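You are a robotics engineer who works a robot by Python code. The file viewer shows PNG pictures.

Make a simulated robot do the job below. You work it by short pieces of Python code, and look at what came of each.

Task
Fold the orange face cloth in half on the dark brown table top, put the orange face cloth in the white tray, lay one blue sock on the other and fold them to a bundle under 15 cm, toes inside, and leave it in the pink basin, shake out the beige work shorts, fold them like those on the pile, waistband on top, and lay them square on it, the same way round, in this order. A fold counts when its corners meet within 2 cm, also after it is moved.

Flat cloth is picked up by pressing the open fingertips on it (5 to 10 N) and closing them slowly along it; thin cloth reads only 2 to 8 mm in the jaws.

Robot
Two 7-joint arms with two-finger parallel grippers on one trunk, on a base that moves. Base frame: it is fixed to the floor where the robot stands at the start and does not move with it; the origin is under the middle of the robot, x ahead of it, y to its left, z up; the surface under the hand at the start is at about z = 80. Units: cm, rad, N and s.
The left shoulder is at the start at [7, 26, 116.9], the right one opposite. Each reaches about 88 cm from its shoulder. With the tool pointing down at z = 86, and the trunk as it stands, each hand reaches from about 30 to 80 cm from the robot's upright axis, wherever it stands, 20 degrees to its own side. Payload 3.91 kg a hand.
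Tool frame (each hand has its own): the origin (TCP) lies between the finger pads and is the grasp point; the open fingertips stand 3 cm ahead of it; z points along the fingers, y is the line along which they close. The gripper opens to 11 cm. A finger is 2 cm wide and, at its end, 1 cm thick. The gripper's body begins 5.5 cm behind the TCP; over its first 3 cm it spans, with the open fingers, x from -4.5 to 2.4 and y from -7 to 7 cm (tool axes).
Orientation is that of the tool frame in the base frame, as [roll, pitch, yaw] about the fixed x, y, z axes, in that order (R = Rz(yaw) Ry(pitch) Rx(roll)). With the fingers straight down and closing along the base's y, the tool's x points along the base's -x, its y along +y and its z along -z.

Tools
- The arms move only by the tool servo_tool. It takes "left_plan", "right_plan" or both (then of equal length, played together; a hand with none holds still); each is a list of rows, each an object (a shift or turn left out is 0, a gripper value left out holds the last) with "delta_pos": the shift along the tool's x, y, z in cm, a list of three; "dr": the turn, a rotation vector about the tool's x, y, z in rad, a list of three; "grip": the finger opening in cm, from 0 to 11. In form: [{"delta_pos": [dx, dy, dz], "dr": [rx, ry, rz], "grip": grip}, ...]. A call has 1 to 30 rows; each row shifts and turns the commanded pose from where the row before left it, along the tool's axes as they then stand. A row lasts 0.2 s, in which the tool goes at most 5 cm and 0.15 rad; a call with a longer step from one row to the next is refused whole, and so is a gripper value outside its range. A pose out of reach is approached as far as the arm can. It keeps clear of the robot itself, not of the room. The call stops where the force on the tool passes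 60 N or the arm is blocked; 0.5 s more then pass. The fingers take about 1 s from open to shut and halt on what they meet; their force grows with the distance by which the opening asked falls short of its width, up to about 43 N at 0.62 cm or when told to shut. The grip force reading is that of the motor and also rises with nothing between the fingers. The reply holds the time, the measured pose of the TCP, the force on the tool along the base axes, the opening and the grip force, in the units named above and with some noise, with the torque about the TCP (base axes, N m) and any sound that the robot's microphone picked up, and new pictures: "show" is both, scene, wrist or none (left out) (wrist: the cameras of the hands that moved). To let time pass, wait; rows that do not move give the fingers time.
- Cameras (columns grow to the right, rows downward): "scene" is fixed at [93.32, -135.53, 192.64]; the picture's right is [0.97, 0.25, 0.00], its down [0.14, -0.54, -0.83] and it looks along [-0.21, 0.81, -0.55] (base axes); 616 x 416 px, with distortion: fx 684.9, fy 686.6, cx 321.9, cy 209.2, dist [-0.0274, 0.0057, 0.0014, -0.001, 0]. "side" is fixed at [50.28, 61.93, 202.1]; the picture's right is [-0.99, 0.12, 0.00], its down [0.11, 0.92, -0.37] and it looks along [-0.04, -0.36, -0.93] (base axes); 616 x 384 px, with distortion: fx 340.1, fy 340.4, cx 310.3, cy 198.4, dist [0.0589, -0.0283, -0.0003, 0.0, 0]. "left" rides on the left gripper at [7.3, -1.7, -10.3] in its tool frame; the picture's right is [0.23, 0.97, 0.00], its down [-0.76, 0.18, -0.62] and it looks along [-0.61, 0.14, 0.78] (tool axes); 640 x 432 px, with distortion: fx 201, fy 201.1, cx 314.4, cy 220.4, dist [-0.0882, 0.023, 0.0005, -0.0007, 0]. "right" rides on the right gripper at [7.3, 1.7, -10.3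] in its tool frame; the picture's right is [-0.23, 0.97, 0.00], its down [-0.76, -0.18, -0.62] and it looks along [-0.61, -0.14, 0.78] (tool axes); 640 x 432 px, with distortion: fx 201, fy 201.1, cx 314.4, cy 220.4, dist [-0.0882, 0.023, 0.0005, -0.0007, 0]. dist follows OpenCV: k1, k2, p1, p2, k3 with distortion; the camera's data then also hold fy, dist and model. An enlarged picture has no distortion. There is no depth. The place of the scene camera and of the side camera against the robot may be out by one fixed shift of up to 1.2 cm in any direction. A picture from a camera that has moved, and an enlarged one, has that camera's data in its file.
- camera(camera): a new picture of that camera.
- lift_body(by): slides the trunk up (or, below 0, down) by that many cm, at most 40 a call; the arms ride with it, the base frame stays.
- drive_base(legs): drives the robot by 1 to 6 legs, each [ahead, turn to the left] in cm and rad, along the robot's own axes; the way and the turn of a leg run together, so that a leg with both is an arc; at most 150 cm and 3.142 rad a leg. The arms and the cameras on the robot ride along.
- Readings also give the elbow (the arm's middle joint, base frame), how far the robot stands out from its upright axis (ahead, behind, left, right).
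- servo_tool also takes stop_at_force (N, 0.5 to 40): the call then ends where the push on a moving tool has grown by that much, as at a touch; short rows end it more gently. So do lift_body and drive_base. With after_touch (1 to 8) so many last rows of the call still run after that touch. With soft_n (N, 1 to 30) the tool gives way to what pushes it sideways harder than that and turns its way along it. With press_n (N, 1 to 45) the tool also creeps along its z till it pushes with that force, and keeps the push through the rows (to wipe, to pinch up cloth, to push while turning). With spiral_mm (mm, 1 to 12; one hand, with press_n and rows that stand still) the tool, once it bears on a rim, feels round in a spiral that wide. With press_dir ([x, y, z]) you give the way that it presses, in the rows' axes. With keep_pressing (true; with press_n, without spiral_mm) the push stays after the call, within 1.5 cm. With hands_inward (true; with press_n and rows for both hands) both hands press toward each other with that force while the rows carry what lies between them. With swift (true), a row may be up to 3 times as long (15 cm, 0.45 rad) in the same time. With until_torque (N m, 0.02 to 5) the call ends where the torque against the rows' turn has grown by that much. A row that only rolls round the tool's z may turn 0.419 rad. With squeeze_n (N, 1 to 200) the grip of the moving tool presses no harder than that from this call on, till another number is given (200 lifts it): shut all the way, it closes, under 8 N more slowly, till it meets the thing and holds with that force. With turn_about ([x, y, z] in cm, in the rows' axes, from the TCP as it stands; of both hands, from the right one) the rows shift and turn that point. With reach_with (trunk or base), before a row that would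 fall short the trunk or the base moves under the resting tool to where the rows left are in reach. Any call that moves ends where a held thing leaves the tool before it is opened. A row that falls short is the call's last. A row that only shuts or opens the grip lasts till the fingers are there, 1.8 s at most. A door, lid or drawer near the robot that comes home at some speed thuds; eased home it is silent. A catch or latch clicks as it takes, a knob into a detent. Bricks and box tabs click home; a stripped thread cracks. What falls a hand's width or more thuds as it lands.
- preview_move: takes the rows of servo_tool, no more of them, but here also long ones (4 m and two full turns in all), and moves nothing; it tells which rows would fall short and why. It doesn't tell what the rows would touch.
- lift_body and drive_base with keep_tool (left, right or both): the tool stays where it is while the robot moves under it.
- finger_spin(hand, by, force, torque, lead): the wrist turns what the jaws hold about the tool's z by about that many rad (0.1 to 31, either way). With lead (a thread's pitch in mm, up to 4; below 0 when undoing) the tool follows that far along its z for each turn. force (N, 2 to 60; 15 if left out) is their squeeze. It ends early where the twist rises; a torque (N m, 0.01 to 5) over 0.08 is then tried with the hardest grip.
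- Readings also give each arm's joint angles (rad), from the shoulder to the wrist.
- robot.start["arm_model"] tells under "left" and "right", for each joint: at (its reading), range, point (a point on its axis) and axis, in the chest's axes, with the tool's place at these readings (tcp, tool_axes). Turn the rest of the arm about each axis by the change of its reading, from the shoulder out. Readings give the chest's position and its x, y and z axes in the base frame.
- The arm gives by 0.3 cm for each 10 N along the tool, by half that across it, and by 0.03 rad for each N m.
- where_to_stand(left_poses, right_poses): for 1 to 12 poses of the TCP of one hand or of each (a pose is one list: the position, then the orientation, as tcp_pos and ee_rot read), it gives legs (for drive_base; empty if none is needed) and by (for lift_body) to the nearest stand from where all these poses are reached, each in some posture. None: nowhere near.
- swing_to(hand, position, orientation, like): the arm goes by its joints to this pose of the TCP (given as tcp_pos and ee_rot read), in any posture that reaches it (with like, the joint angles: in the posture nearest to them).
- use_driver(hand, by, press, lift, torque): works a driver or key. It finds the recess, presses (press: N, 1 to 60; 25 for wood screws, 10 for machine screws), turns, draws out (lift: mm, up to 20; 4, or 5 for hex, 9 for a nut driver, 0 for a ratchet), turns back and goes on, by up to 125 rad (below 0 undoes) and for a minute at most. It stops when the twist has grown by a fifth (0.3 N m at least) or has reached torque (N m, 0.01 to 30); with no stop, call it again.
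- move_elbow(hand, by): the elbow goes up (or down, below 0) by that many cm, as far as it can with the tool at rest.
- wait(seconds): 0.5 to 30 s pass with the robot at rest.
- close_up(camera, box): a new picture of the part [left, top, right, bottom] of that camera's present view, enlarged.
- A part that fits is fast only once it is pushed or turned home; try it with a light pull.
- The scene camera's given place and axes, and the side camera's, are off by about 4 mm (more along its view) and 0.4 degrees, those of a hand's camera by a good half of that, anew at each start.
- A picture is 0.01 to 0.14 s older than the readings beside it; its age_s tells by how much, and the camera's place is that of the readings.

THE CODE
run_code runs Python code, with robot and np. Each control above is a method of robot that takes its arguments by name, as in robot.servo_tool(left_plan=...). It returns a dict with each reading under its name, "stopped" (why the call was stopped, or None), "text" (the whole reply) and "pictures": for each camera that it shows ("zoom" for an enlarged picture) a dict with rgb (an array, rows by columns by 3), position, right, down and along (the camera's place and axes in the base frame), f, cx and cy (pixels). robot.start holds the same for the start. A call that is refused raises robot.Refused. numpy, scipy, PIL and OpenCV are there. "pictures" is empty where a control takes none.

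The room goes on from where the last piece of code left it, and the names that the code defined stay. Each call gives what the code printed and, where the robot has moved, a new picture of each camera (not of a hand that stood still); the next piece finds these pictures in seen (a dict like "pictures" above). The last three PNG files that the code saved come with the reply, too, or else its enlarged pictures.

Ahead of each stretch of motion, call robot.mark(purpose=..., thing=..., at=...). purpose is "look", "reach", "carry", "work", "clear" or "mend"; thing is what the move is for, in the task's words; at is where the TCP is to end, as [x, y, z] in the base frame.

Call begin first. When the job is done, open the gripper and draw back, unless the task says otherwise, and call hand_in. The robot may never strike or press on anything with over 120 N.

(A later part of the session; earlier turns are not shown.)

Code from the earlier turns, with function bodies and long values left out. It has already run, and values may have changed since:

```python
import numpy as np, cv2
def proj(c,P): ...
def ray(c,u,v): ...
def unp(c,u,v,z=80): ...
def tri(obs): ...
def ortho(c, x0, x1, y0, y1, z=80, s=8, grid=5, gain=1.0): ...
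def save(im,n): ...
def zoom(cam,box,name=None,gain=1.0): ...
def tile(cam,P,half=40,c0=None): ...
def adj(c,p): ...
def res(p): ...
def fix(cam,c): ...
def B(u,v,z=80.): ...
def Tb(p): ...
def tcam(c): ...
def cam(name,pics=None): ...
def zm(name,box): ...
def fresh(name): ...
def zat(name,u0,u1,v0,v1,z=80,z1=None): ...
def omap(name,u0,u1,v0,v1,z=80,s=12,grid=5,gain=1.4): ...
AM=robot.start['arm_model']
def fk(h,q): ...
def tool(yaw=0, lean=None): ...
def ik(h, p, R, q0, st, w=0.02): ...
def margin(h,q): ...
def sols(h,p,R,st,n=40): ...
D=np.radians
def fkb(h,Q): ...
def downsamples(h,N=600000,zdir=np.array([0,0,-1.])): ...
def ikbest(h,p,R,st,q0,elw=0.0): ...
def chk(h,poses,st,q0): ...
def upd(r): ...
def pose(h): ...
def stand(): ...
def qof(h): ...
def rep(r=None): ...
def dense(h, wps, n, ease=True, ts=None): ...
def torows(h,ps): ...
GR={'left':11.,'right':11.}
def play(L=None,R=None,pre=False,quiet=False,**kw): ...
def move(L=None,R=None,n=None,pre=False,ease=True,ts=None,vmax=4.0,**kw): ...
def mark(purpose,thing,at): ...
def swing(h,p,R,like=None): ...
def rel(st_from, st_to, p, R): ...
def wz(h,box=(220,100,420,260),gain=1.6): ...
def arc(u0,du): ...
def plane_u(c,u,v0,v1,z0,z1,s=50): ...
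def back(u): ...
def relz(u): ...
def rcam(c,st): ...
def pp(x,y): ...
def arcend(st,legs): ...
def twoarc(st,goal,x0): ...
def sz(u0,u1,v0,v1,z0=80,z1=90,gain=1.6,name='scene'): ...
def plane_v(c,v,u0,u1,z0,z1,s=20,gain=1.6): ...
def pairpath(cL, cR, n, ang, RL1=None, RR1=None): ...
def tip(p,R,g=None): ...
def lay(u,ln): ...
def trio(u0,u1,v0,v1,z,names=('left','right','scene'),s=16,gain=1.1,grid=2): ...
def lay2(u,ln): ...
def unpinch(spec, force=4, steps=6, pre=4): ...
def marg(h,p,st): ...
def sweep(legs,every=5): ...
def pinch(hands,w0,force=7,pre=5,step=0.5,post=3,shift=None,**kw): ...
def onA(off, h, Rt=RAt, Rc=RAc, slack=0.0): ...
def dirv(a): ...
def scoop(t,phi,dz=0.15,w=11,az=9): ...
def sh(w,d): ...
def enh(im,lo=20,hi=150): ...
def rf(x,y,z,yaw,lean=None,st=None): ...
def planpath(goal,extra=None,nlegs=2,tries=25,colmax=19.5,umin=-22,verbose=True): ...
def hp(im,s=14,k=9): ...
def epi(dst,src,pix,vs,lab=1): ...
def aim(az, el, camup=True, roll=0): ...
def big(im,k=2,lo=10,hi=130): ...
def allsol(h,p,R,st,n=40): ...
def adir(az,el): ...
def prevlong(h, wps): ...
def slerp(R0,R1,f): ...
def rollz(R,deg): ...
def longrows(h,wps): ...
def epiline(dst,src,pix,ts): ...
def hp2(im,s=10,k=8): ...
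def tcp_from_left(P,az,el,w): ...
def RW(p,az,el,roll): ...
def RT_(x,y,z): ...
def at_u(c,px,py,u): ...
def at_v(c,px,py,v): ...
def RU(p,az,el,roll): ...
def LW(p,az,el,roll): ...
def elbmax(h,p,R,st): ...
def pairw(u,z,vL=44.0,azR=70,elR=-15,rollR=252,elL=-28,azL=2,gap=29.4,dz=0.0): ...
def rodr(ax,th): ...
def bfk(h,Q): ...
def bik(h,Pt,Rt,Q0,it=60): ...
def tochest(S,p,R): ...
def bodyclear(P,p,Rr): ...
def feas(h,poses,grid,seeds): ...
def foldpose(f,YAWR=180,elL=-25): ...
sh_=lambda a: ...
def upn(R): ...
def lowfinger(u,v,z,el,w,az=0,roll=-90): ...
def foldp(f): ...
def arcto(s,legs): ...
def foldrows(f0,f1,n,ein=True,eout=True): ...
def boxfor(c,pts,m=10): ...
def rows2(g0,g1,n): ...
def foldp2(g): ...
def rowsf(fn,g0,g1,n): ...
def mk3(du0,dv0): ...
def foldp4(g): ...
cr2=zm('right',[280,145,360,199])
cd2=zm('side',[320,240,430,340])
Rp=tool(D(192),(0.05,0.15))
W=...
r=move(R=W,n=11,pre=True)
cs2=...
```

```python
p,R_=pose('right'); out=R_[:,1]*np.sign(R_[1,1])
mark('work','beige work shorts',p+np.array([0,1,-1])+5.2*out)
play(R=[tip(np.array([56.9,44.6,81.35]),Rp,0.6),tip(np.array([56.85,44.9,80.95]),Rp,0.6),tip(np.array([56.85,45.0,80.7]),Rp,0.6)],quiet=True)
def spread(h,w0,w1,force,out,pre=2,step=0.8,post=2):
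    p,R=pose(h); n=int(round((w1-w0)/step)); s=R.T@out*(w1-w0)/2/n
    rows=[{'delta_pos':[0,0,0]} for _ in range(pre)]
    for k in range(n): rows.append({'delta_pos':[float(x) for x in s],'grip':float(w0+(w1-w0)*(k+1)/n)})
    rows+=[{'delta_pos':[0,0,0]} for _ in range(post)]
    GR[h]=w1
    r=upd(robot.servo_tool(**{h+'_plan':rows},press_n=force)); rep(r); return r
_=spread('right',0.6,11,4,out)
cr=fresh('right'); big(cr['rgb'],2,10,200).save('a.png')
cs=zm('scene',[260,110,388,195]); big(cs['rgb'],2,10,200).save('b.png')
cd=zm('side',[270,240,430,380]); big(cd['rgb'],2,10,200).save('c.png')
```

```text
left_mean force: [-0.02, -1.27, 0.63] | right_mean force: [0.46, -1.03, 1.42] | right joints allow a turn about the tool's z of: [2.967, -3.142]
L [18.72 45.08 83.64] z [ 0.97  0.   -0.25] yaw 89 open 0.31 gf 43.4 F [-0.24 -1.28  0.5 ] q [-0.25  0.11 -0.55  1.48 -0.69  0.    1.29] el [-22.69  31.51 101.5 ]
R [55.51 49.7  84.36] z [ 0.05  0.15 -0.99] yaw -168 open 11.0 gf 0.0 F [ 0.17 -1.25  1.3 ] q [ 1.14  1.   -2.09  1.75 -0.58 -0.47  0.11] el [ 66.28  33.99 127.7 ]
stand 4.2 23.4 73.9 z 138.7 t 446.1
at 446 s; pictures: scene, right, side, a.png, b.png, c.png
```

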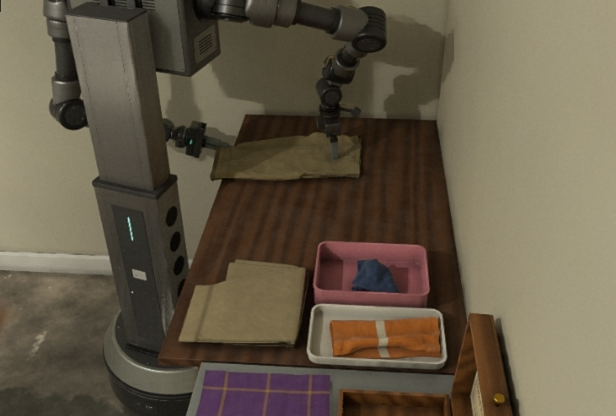

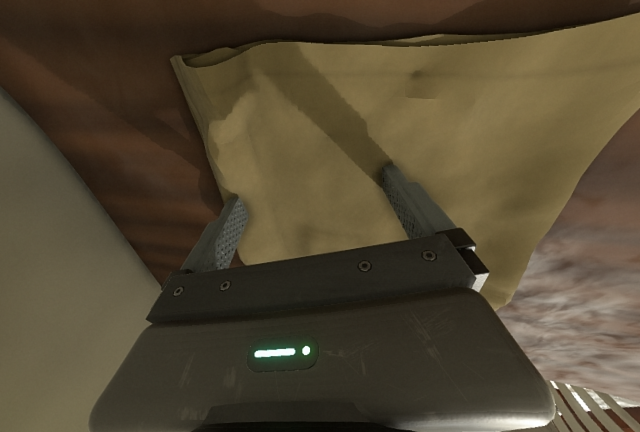

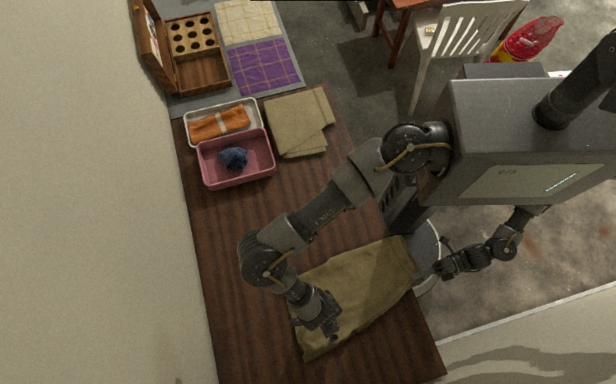

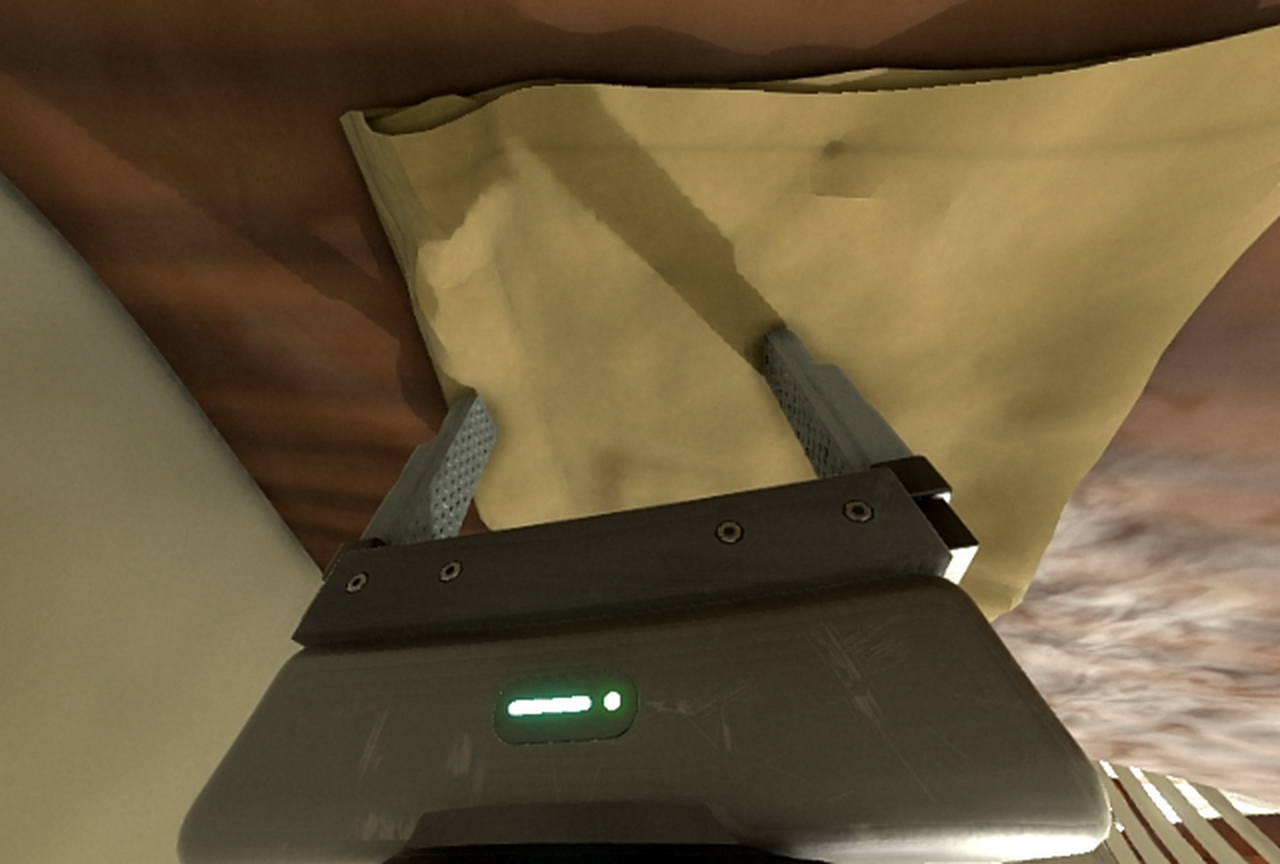

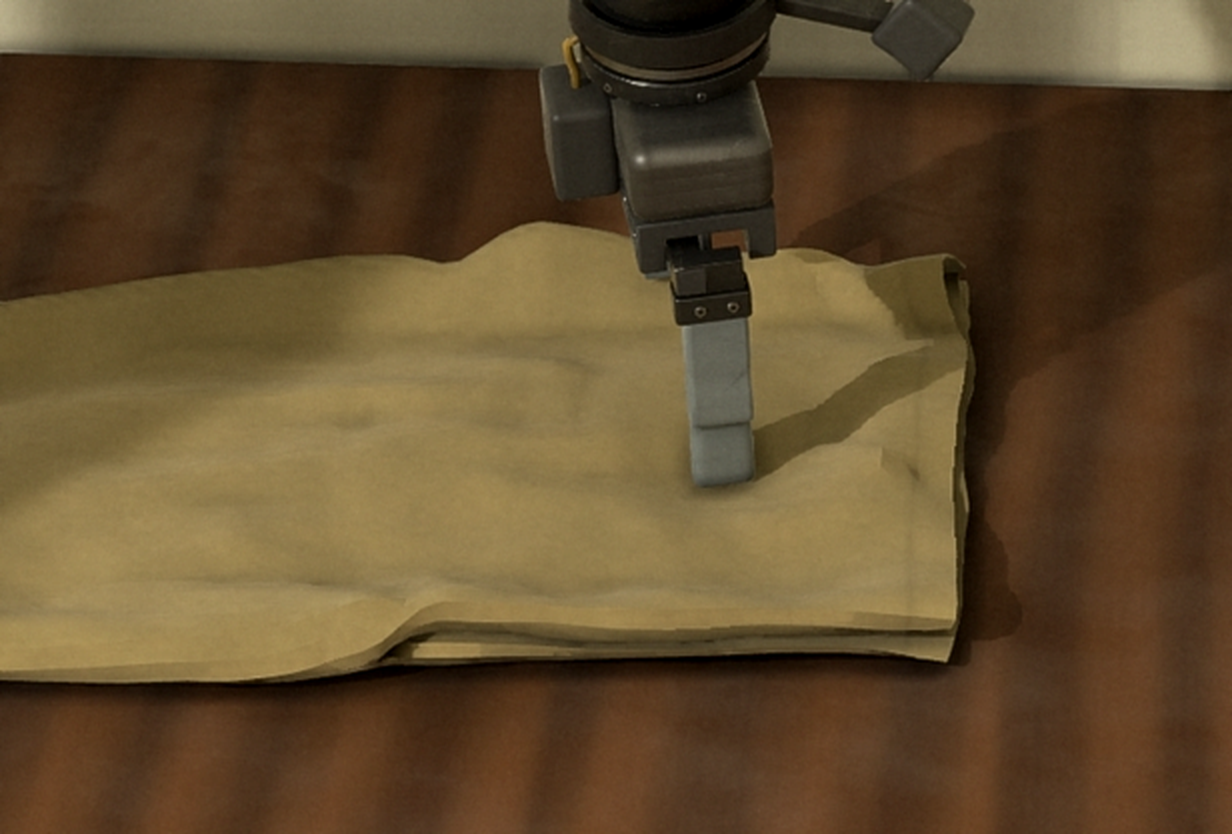

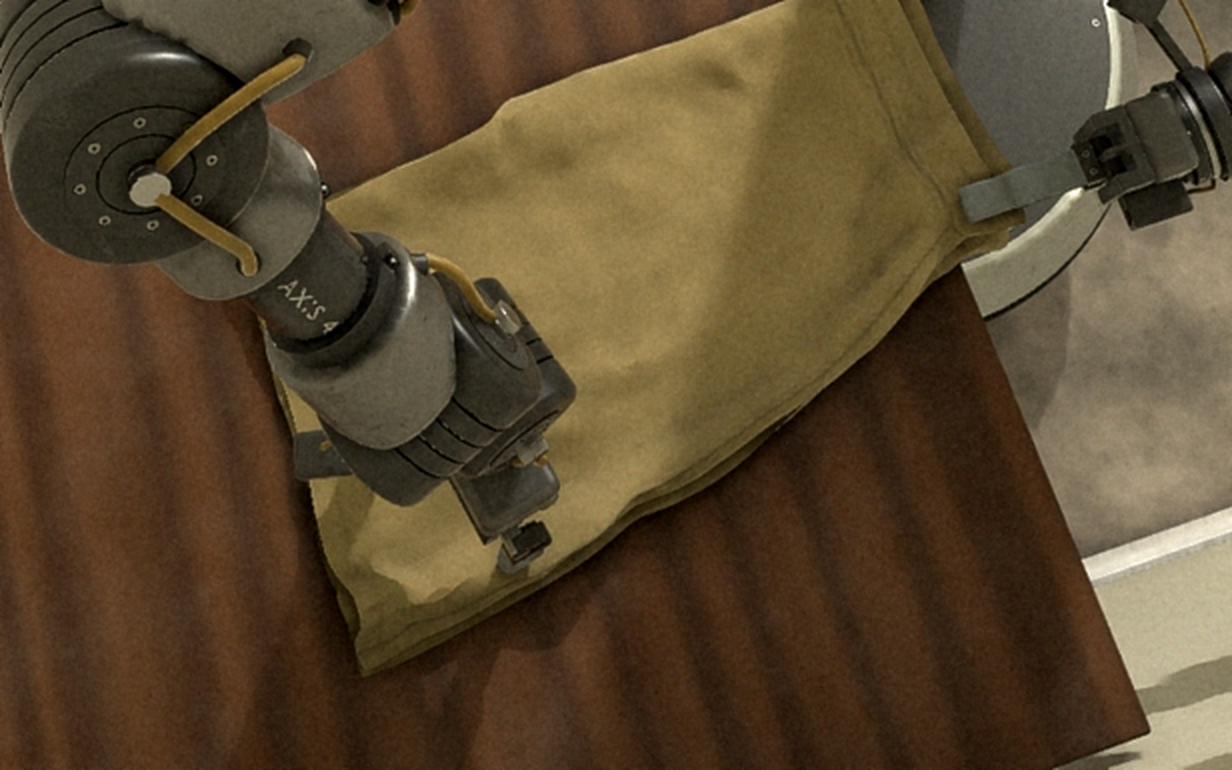

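```python
cr2=zm('right',[155,25,275,105]); big(cr2['rgb'],2,0,160).save('a.png')
cd2=zm('side',[285,335,335,370]); big(cd2['rgb'],2,0,140).save('b.png')
cs2=zm('scene',[340,125,375,155]); big(cs2['rgb'],2,0,160).save('c.png')
```

```text
at 446 s; pictures: a.png, b.png, c.png
```

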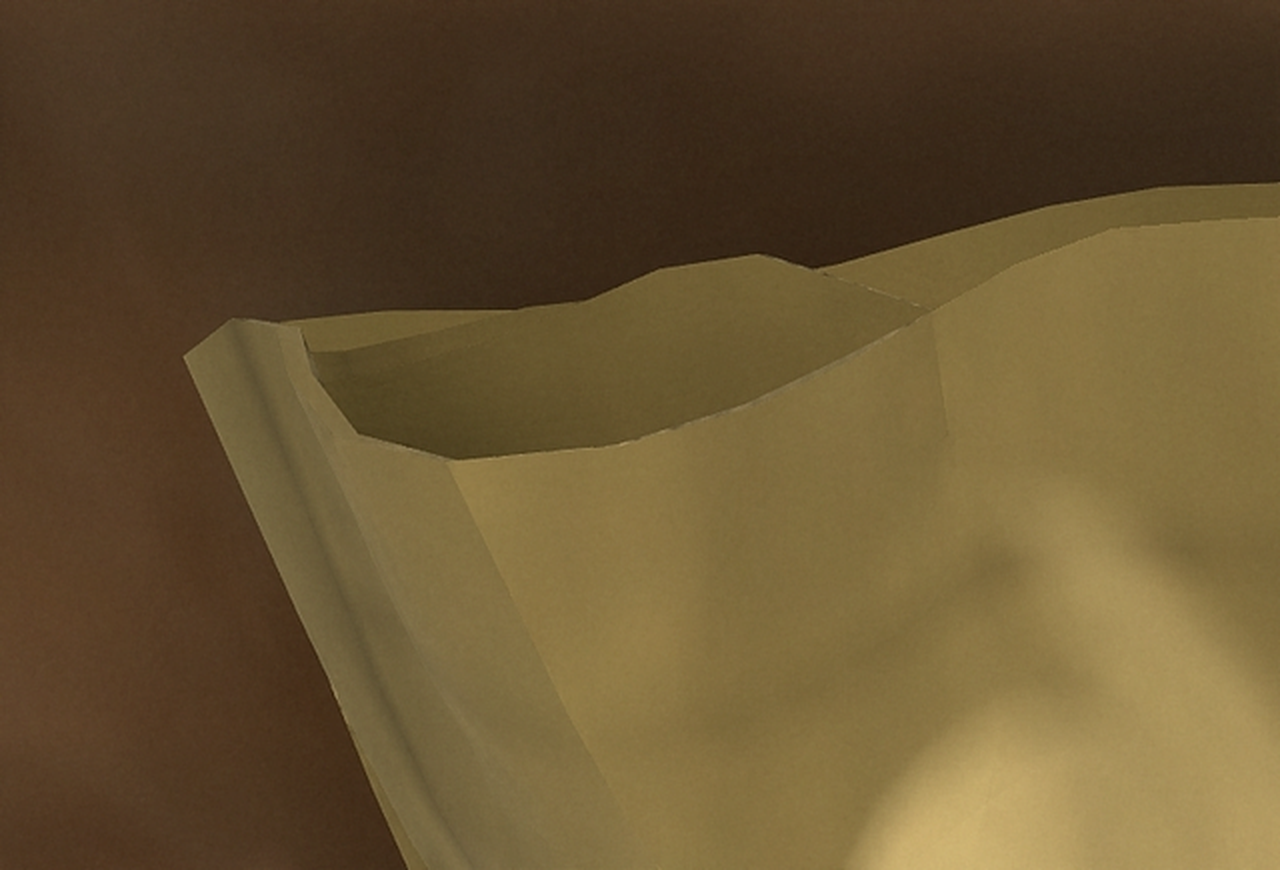

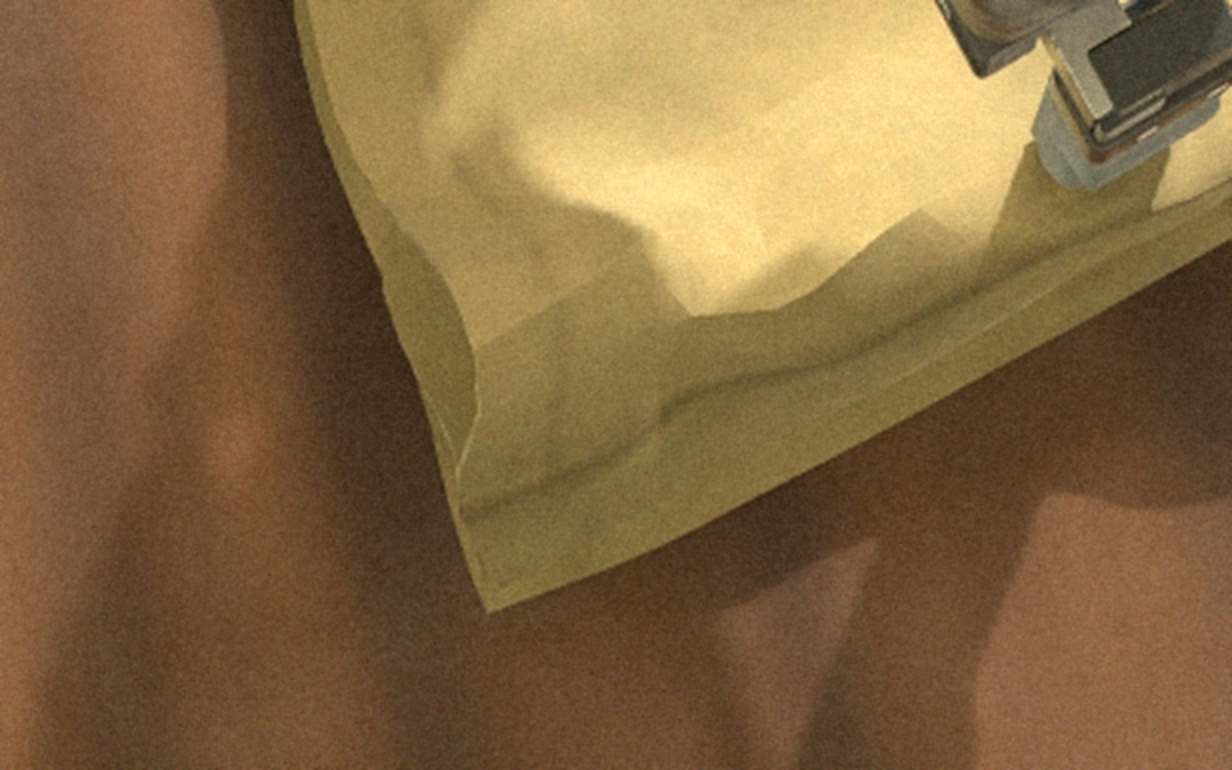

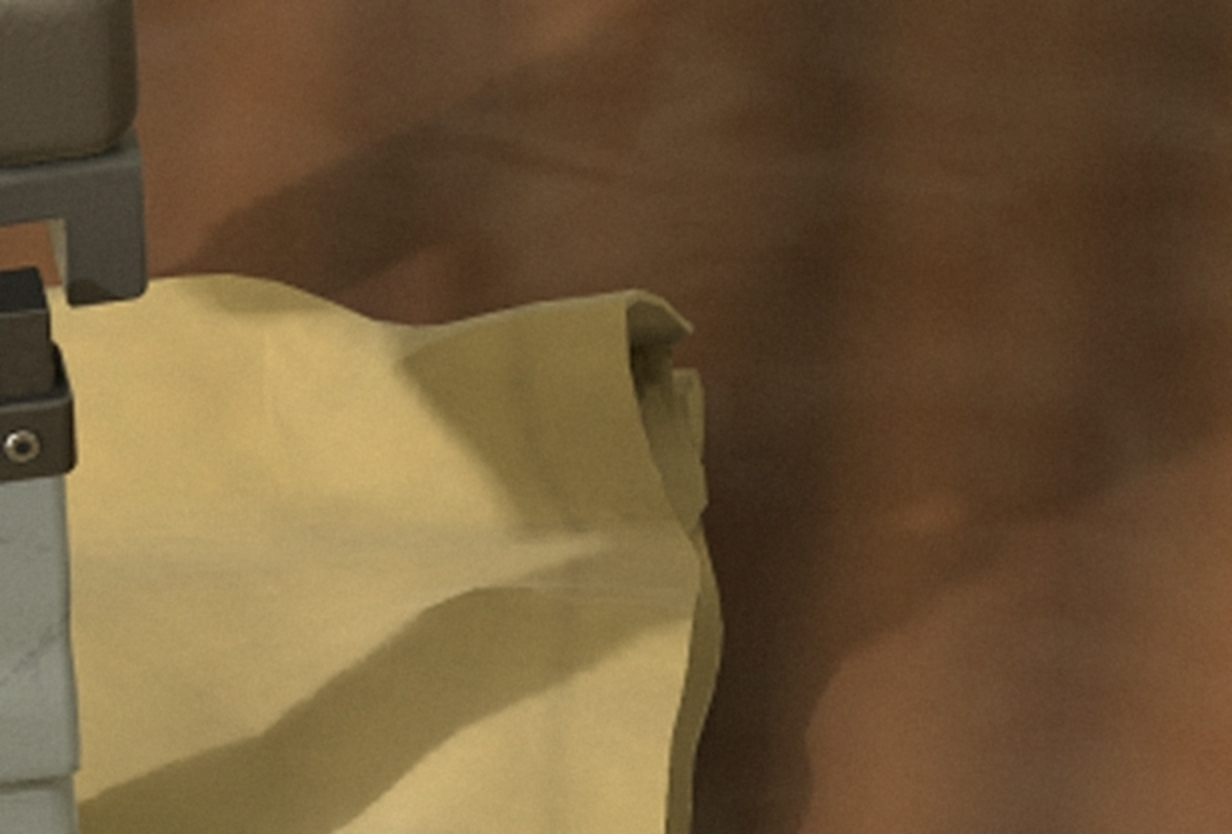

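```python
c1=zm('side',[330,0,560,150]); big(c1['rgb'],2,0,200).save('a.png')
c2=zm('side',[250,70,350,170]); big(c2['rgb'],2,0,200).save('b.png')
c3=zm('scene',[160,245,330,365]); big(c3['rgb'],2,0,200).save('c.png')
print({h:AM[h]['range'] for h in AM})
```

```text
{'left': [[-1.15192, 2.96706], [-0.40143, 2.56563], [-2.56563, 2.56563], [0.03491, 2.51327], [-1.46608, 1.46608], [-2.00713, 2.00713], [-3.00197, 3.00197]], 'right': [[-1.15192, 2.96706], [-0.40143, 2.56563], [-2.56563, 2.56563], [0.03491, 2.51327], [-1.46608, 1.46608], [-2.00713, 2.00713], [-3.00197, 3.00197]]}
at 446 s; pictures: a.png, b.png, c.png
```

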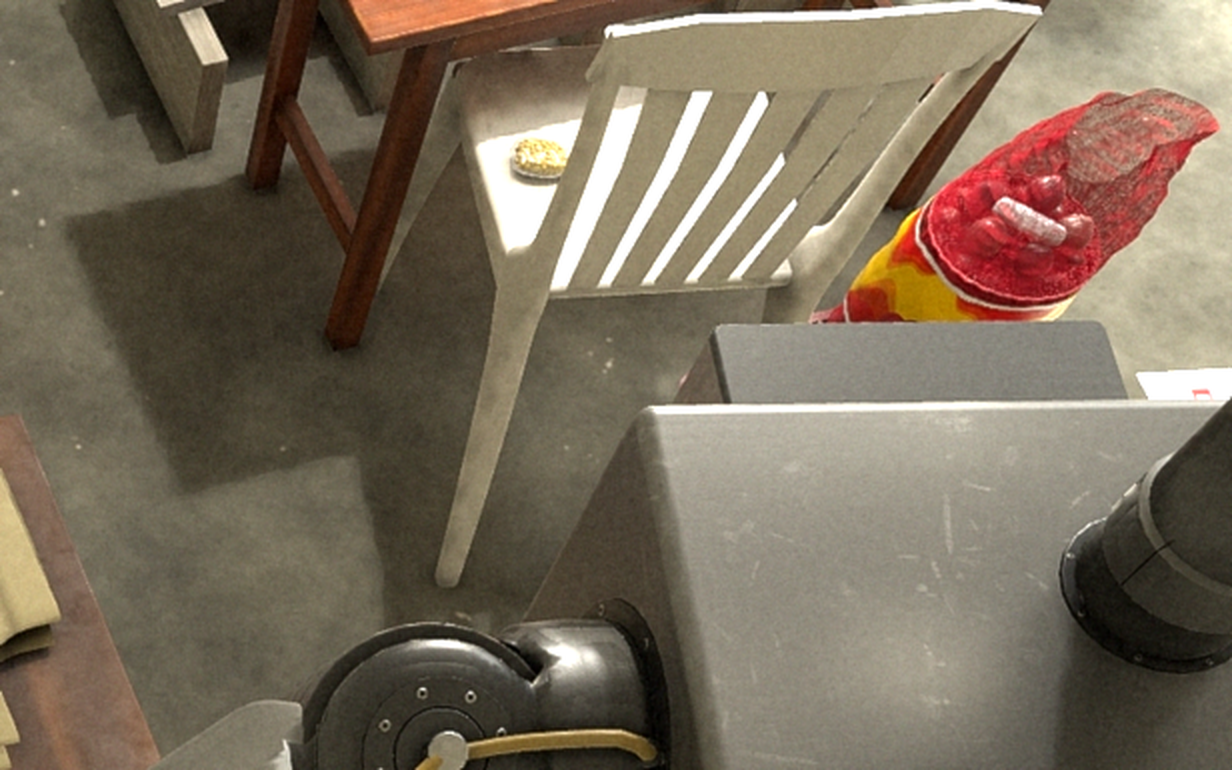

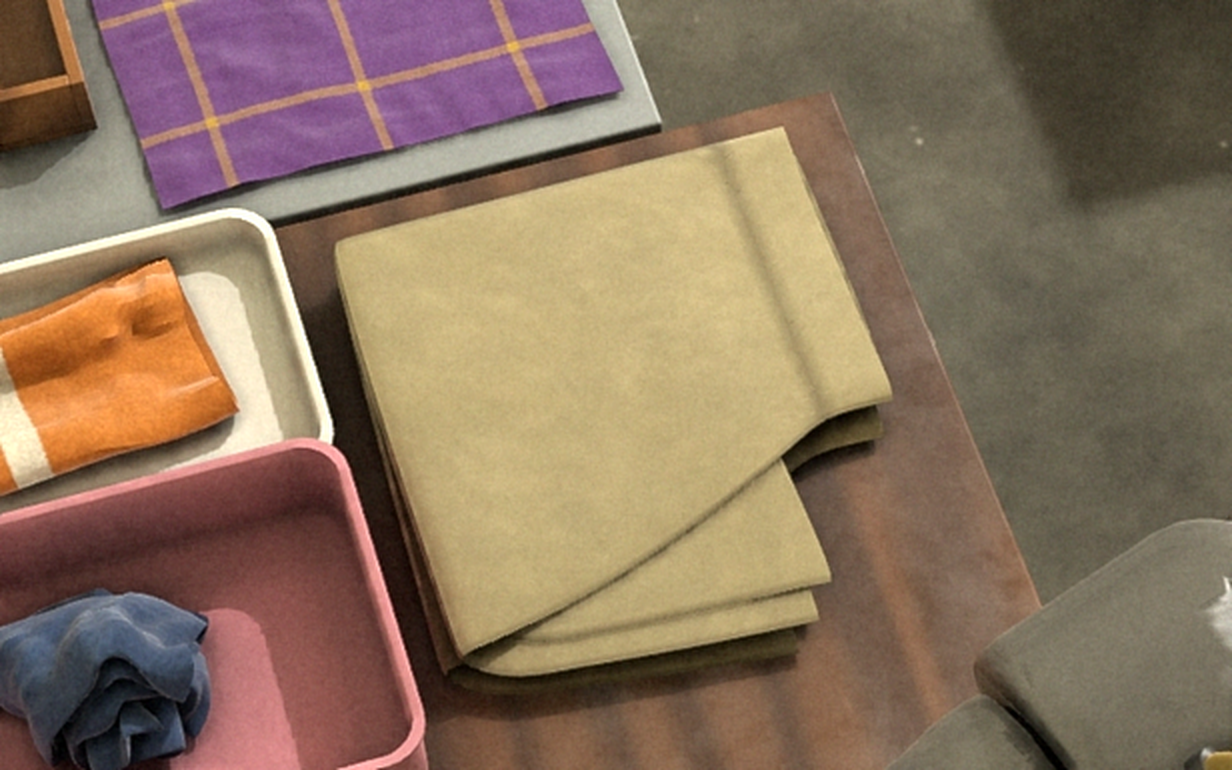

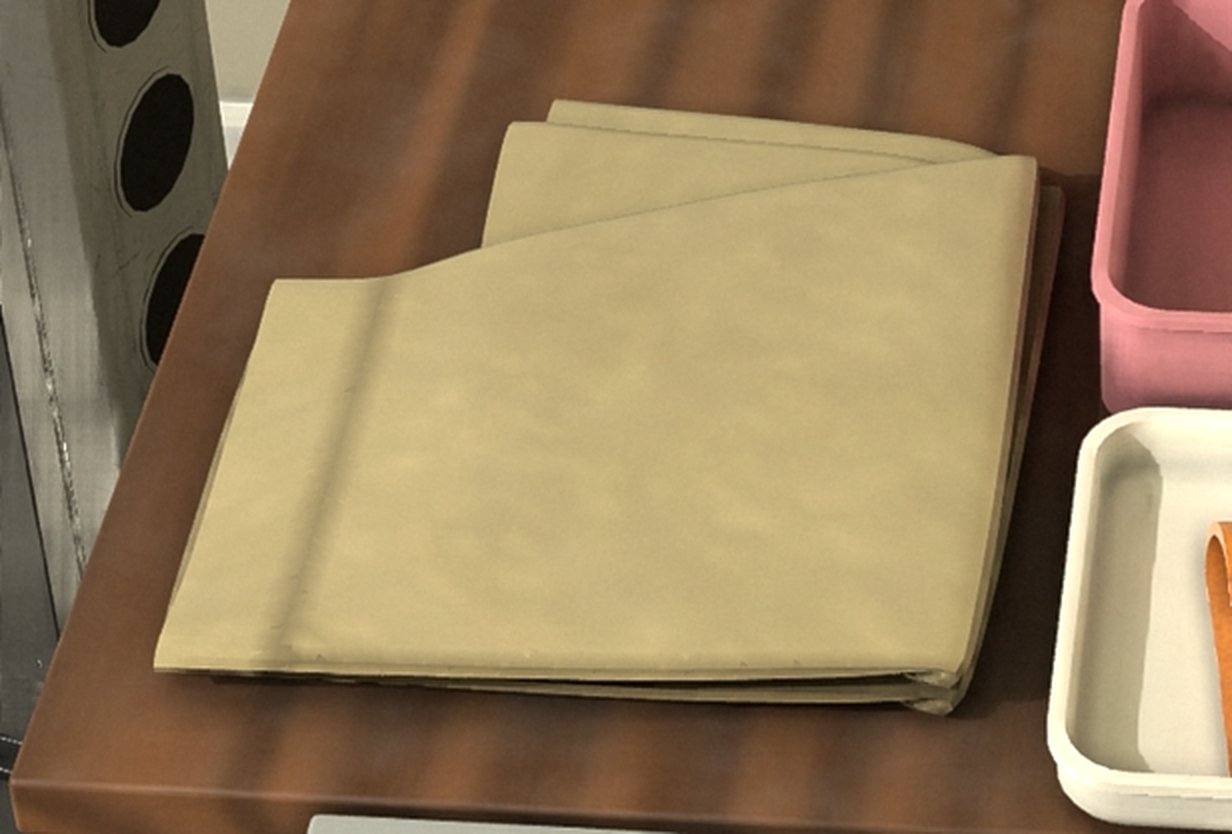

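```python
print('chair foot',unp(c1,447/2,585/2,0),'side table foot',unp(c1,345/2,347/2,0),unp(c1,262/2,188/2,0))
for z in (85,95,100): print('back top',z,unp(c1,608/2,30/2,z),unp(c1,1040/2,8/2,z))
print('seat corner',unp(c1,505/2,285/2,45),unp(c1,815/2,270/2,45),unp(c1,455/2,70/2,45))
P={'waist crease':((783,128),(155,668)),'waist side':((891,400),(274,280)),'fold side':((465,655),(1035,157)),'fold crease':((336,243),(962,672)),'hem up':((830,580),(511,123)),'hem low':((818,620),(553,100))}
for k,(a,b) in P.items():
    p,e=tri([(c2,a[0]/2,a[1]/2),(c3,b[0]/2,b[1]/2)]); print(k,p,round(e[0],2))
print('table corner',tri([(c2,832/2,93/2),(c3,10/2,779/2)]))
rc=fresh('right'); big(rc['rgb'],2,10,200).save('a.png')
lc=fresh('left'); big(lc['rgb'],2,10,200).save('b.png')
```

```text
chair foot [-48.42 -63.45  -0.  ] side table foot [ -50.58 -105.28    0.  ] [ -50.06 -136.89    0.  ]
back top 85 [-40.3  -65.97  85.  ] [-79.13 -56.84  85.  ]
back top 95 [-31.68 -55.94  95.  ] [-67.2  -47.58  95.  ]
back top 100 [-27.37 -50.92 100.  ] [-61.23 -42.95 100.  ]
seat corner [-46.52 -73.24  45.  ] [-81.14 -64.81  45.  ] [ -54.34 -105.52   45.  ]
waist crease [ 26.77 -41.69  81.78] 0.19
waist side [ 26.6  -22.85  81.95] 0.02
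fold side [ 52.68 -14.52  82.27] 0.19
fold crease [ 52.73 -40.92  82.62] 0.24
hem up [ 33.24 -13.38  81.87] 0.07
hem low [ 34.48 -11.5   81.53] 0.05
table corner (array([ 22.67, -44.84,  79.7 ]), [np.float64(0.11850288888225204), np.float64(0.11850288888224231)])
at 446 s; pictures: a.png, b.png
```

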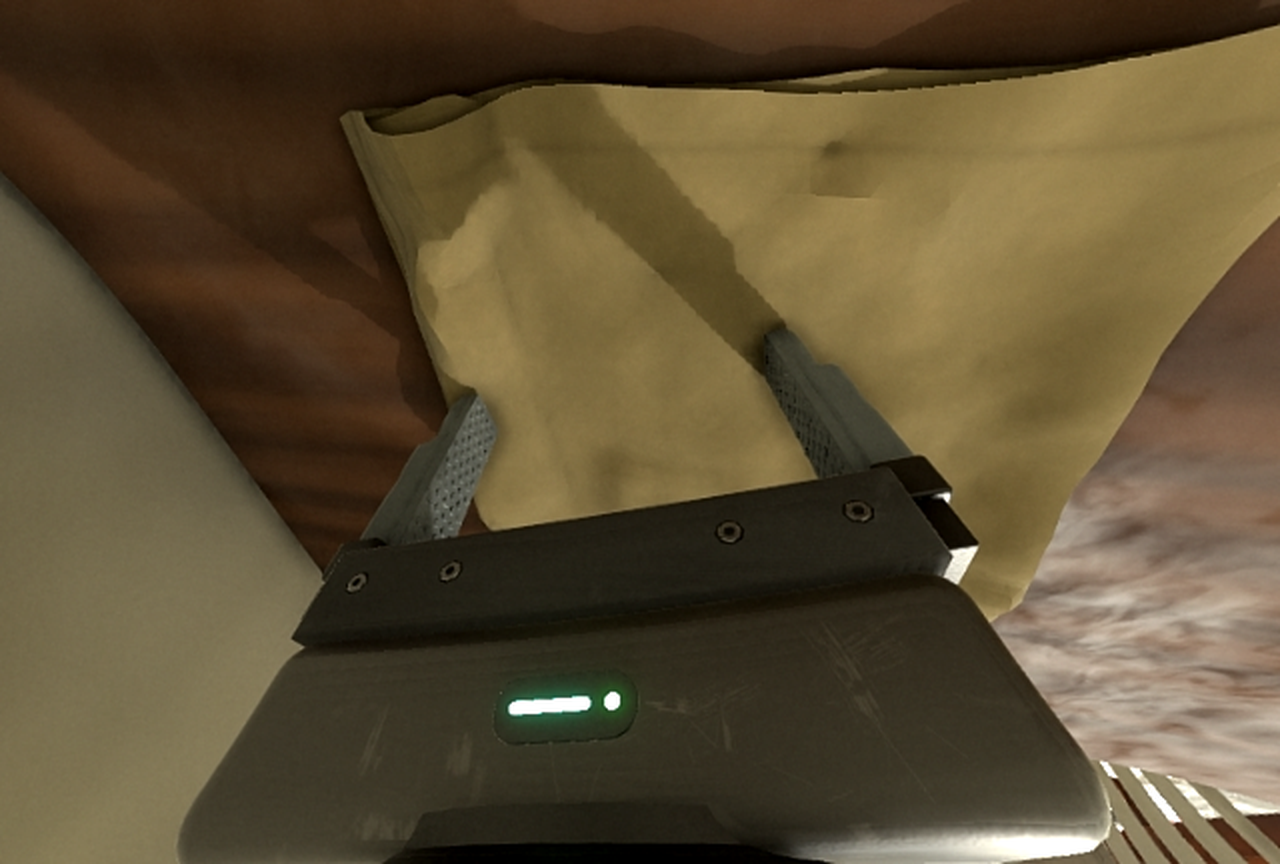

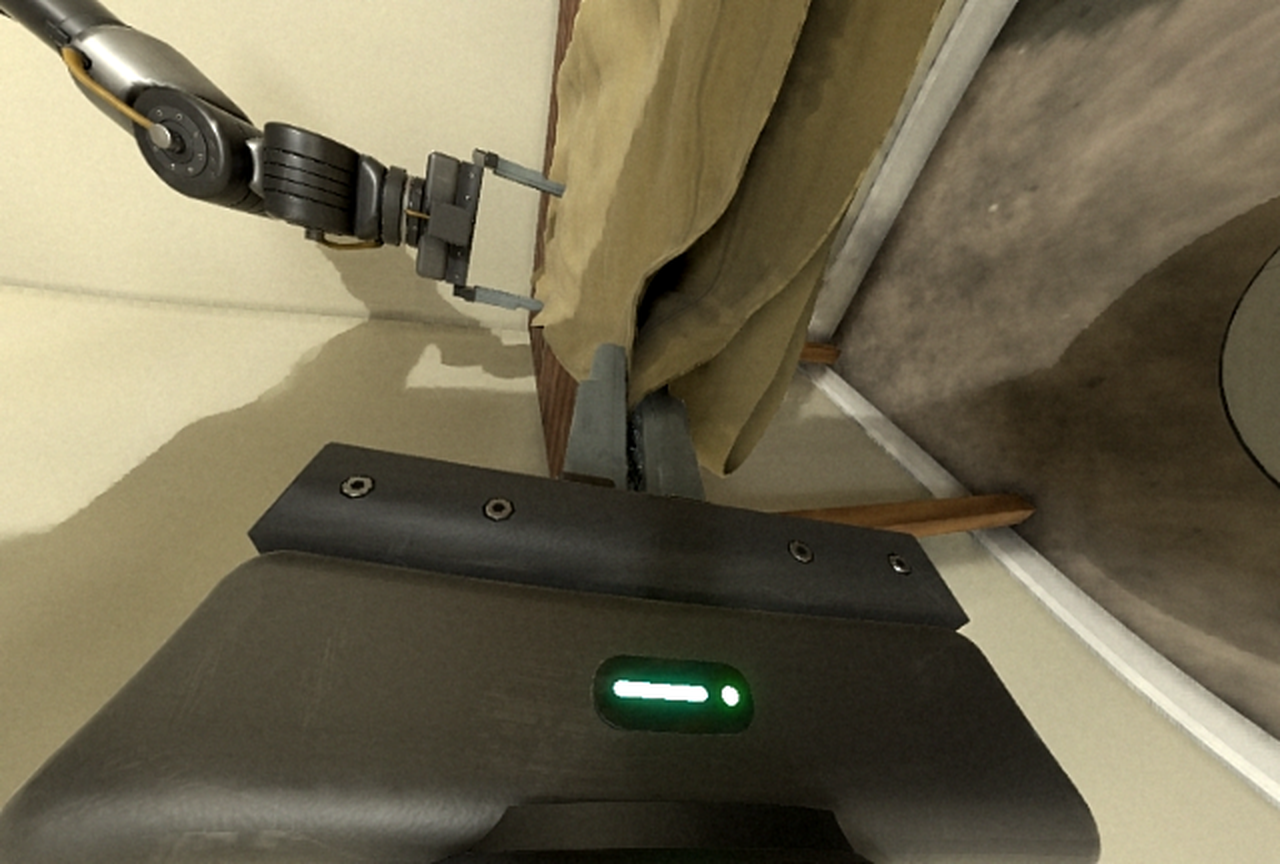

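```python
print(robot.start['pictures'].keys())
big(robot.start['pictures']['side']['rgb'],2,0,220).save('a.png')
big(robot.start['pictures']['scene']['rgb'],2,0,220).save('b.png')
big(fresh('side')['rgb'],2,0,220).save('c.png')
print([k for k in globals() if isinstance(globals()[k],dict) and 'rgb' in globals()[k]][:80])
```

```text
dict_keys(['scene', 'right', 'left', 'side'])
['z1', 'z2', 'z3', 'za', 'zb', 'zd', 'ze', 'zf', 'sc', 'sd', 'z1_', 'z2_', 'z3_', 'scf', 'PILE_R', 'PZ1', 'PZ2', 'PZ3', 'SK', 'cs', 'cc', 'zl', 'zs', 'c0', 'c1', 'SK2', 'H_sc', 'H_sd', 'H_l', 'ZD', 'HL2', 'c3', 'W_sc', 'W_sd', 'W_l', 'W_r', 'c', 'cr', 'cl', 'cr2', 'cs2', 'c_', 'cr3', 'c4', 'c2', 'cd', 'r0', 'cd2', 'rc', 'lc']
at 446 s; pictures: a.png, b.png, c.png
```

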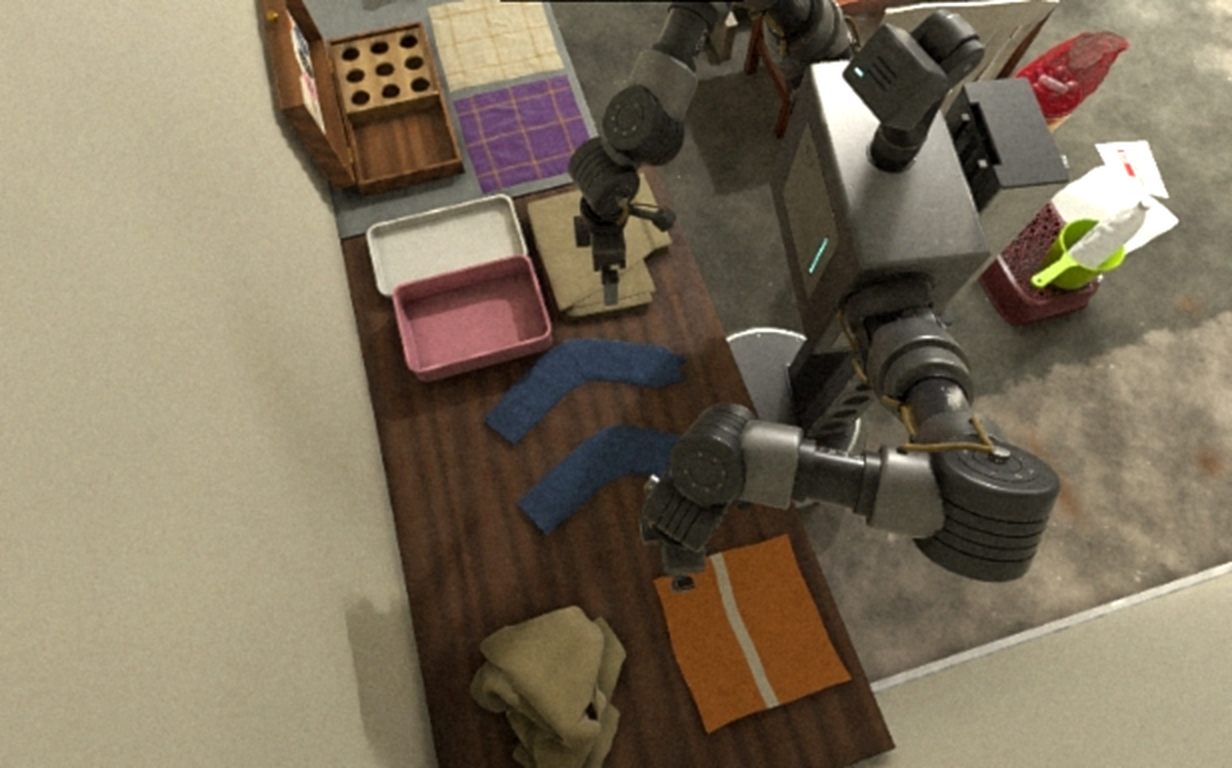

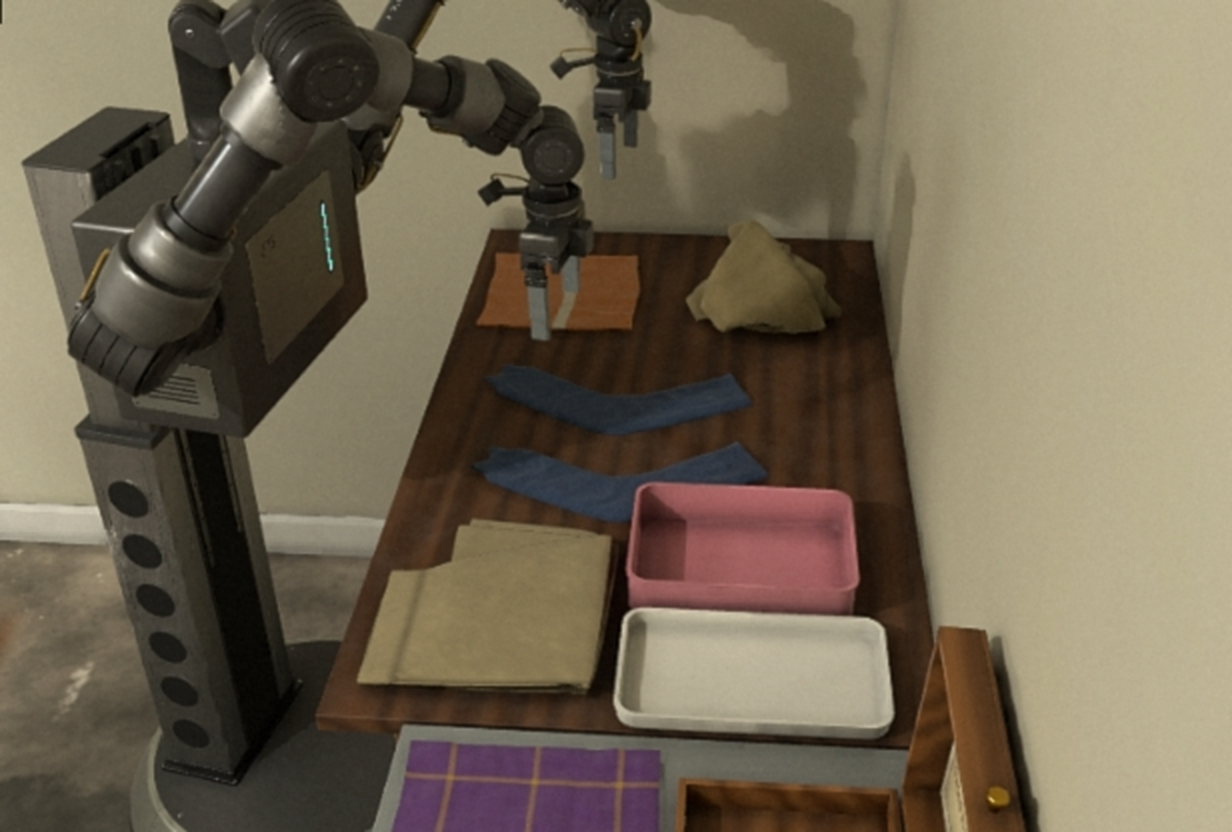

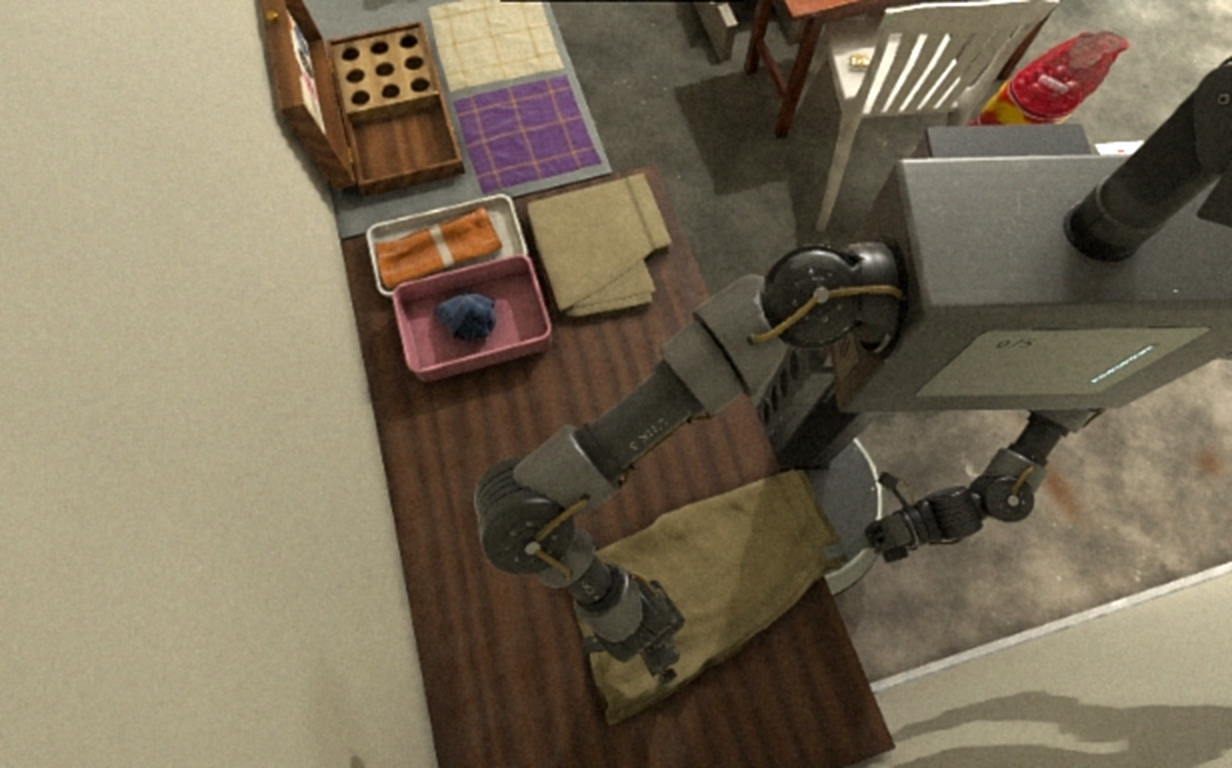

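```python
s0=tcam(fix('side',robot.start['pictures']['side']))
for px,z in [((1015,325),0),((980,278),0),((1090,305),0),((1015,325),15),((980,278),15),((1035,282),25),((1060,160),0)]:
    print(px,z,unp(s0,px[0]/2,px[1]/2,z))
for h in AM: print(h,np.round(AM[h]['point'],1).tolist(),AM[h]['at'])
```

```text
(1015, 325) 0 [-93.69 -10.21   0.  ]
(980, 278) 0 [-91.4  -29.54   0.  ]
(1090, 305) 0 [-120.28   -9.56    0.  ]
(1015, 325) 15 [-82.24  -5.63  15.  ]
(980, 278) 15 [-80.12 -23.52  15.  ]
(1035, 282) 25 [-86.98 -13.49  25.  ]
(1060, 160) 0 [-141.16  -64.94    0.  ]
left [[7.0, 18.8, 0.0], [7.0, 26.0, 0.0], [9.0, 34.2, 7.6], [16.9, 52.5, 25.3], [38.2, 43.8, 21.1], [41.3, 47.4, 15.0], [41.3, 47.4, 9.5]] [-0.26459, 2.33909, 0.31835, 1.92894, -1.22836, 0.66514, 2.27992]
right [[7.0, -18.8, 0.0], [7.0, -26.0, 0.0], [13.0, -23.7, 9.4], [28.4, -16.1, 29.7], [40.1, 1.1, 19.0], [45.5, 3.7, 14.0], [45.5, 3.7, 8.5]] [2.57262, -0.20403, -2.30174, 1.67115, -0.46775, 0.88174, -2.69426]
at 446 s; pictures: none, as the robot has not moved
```

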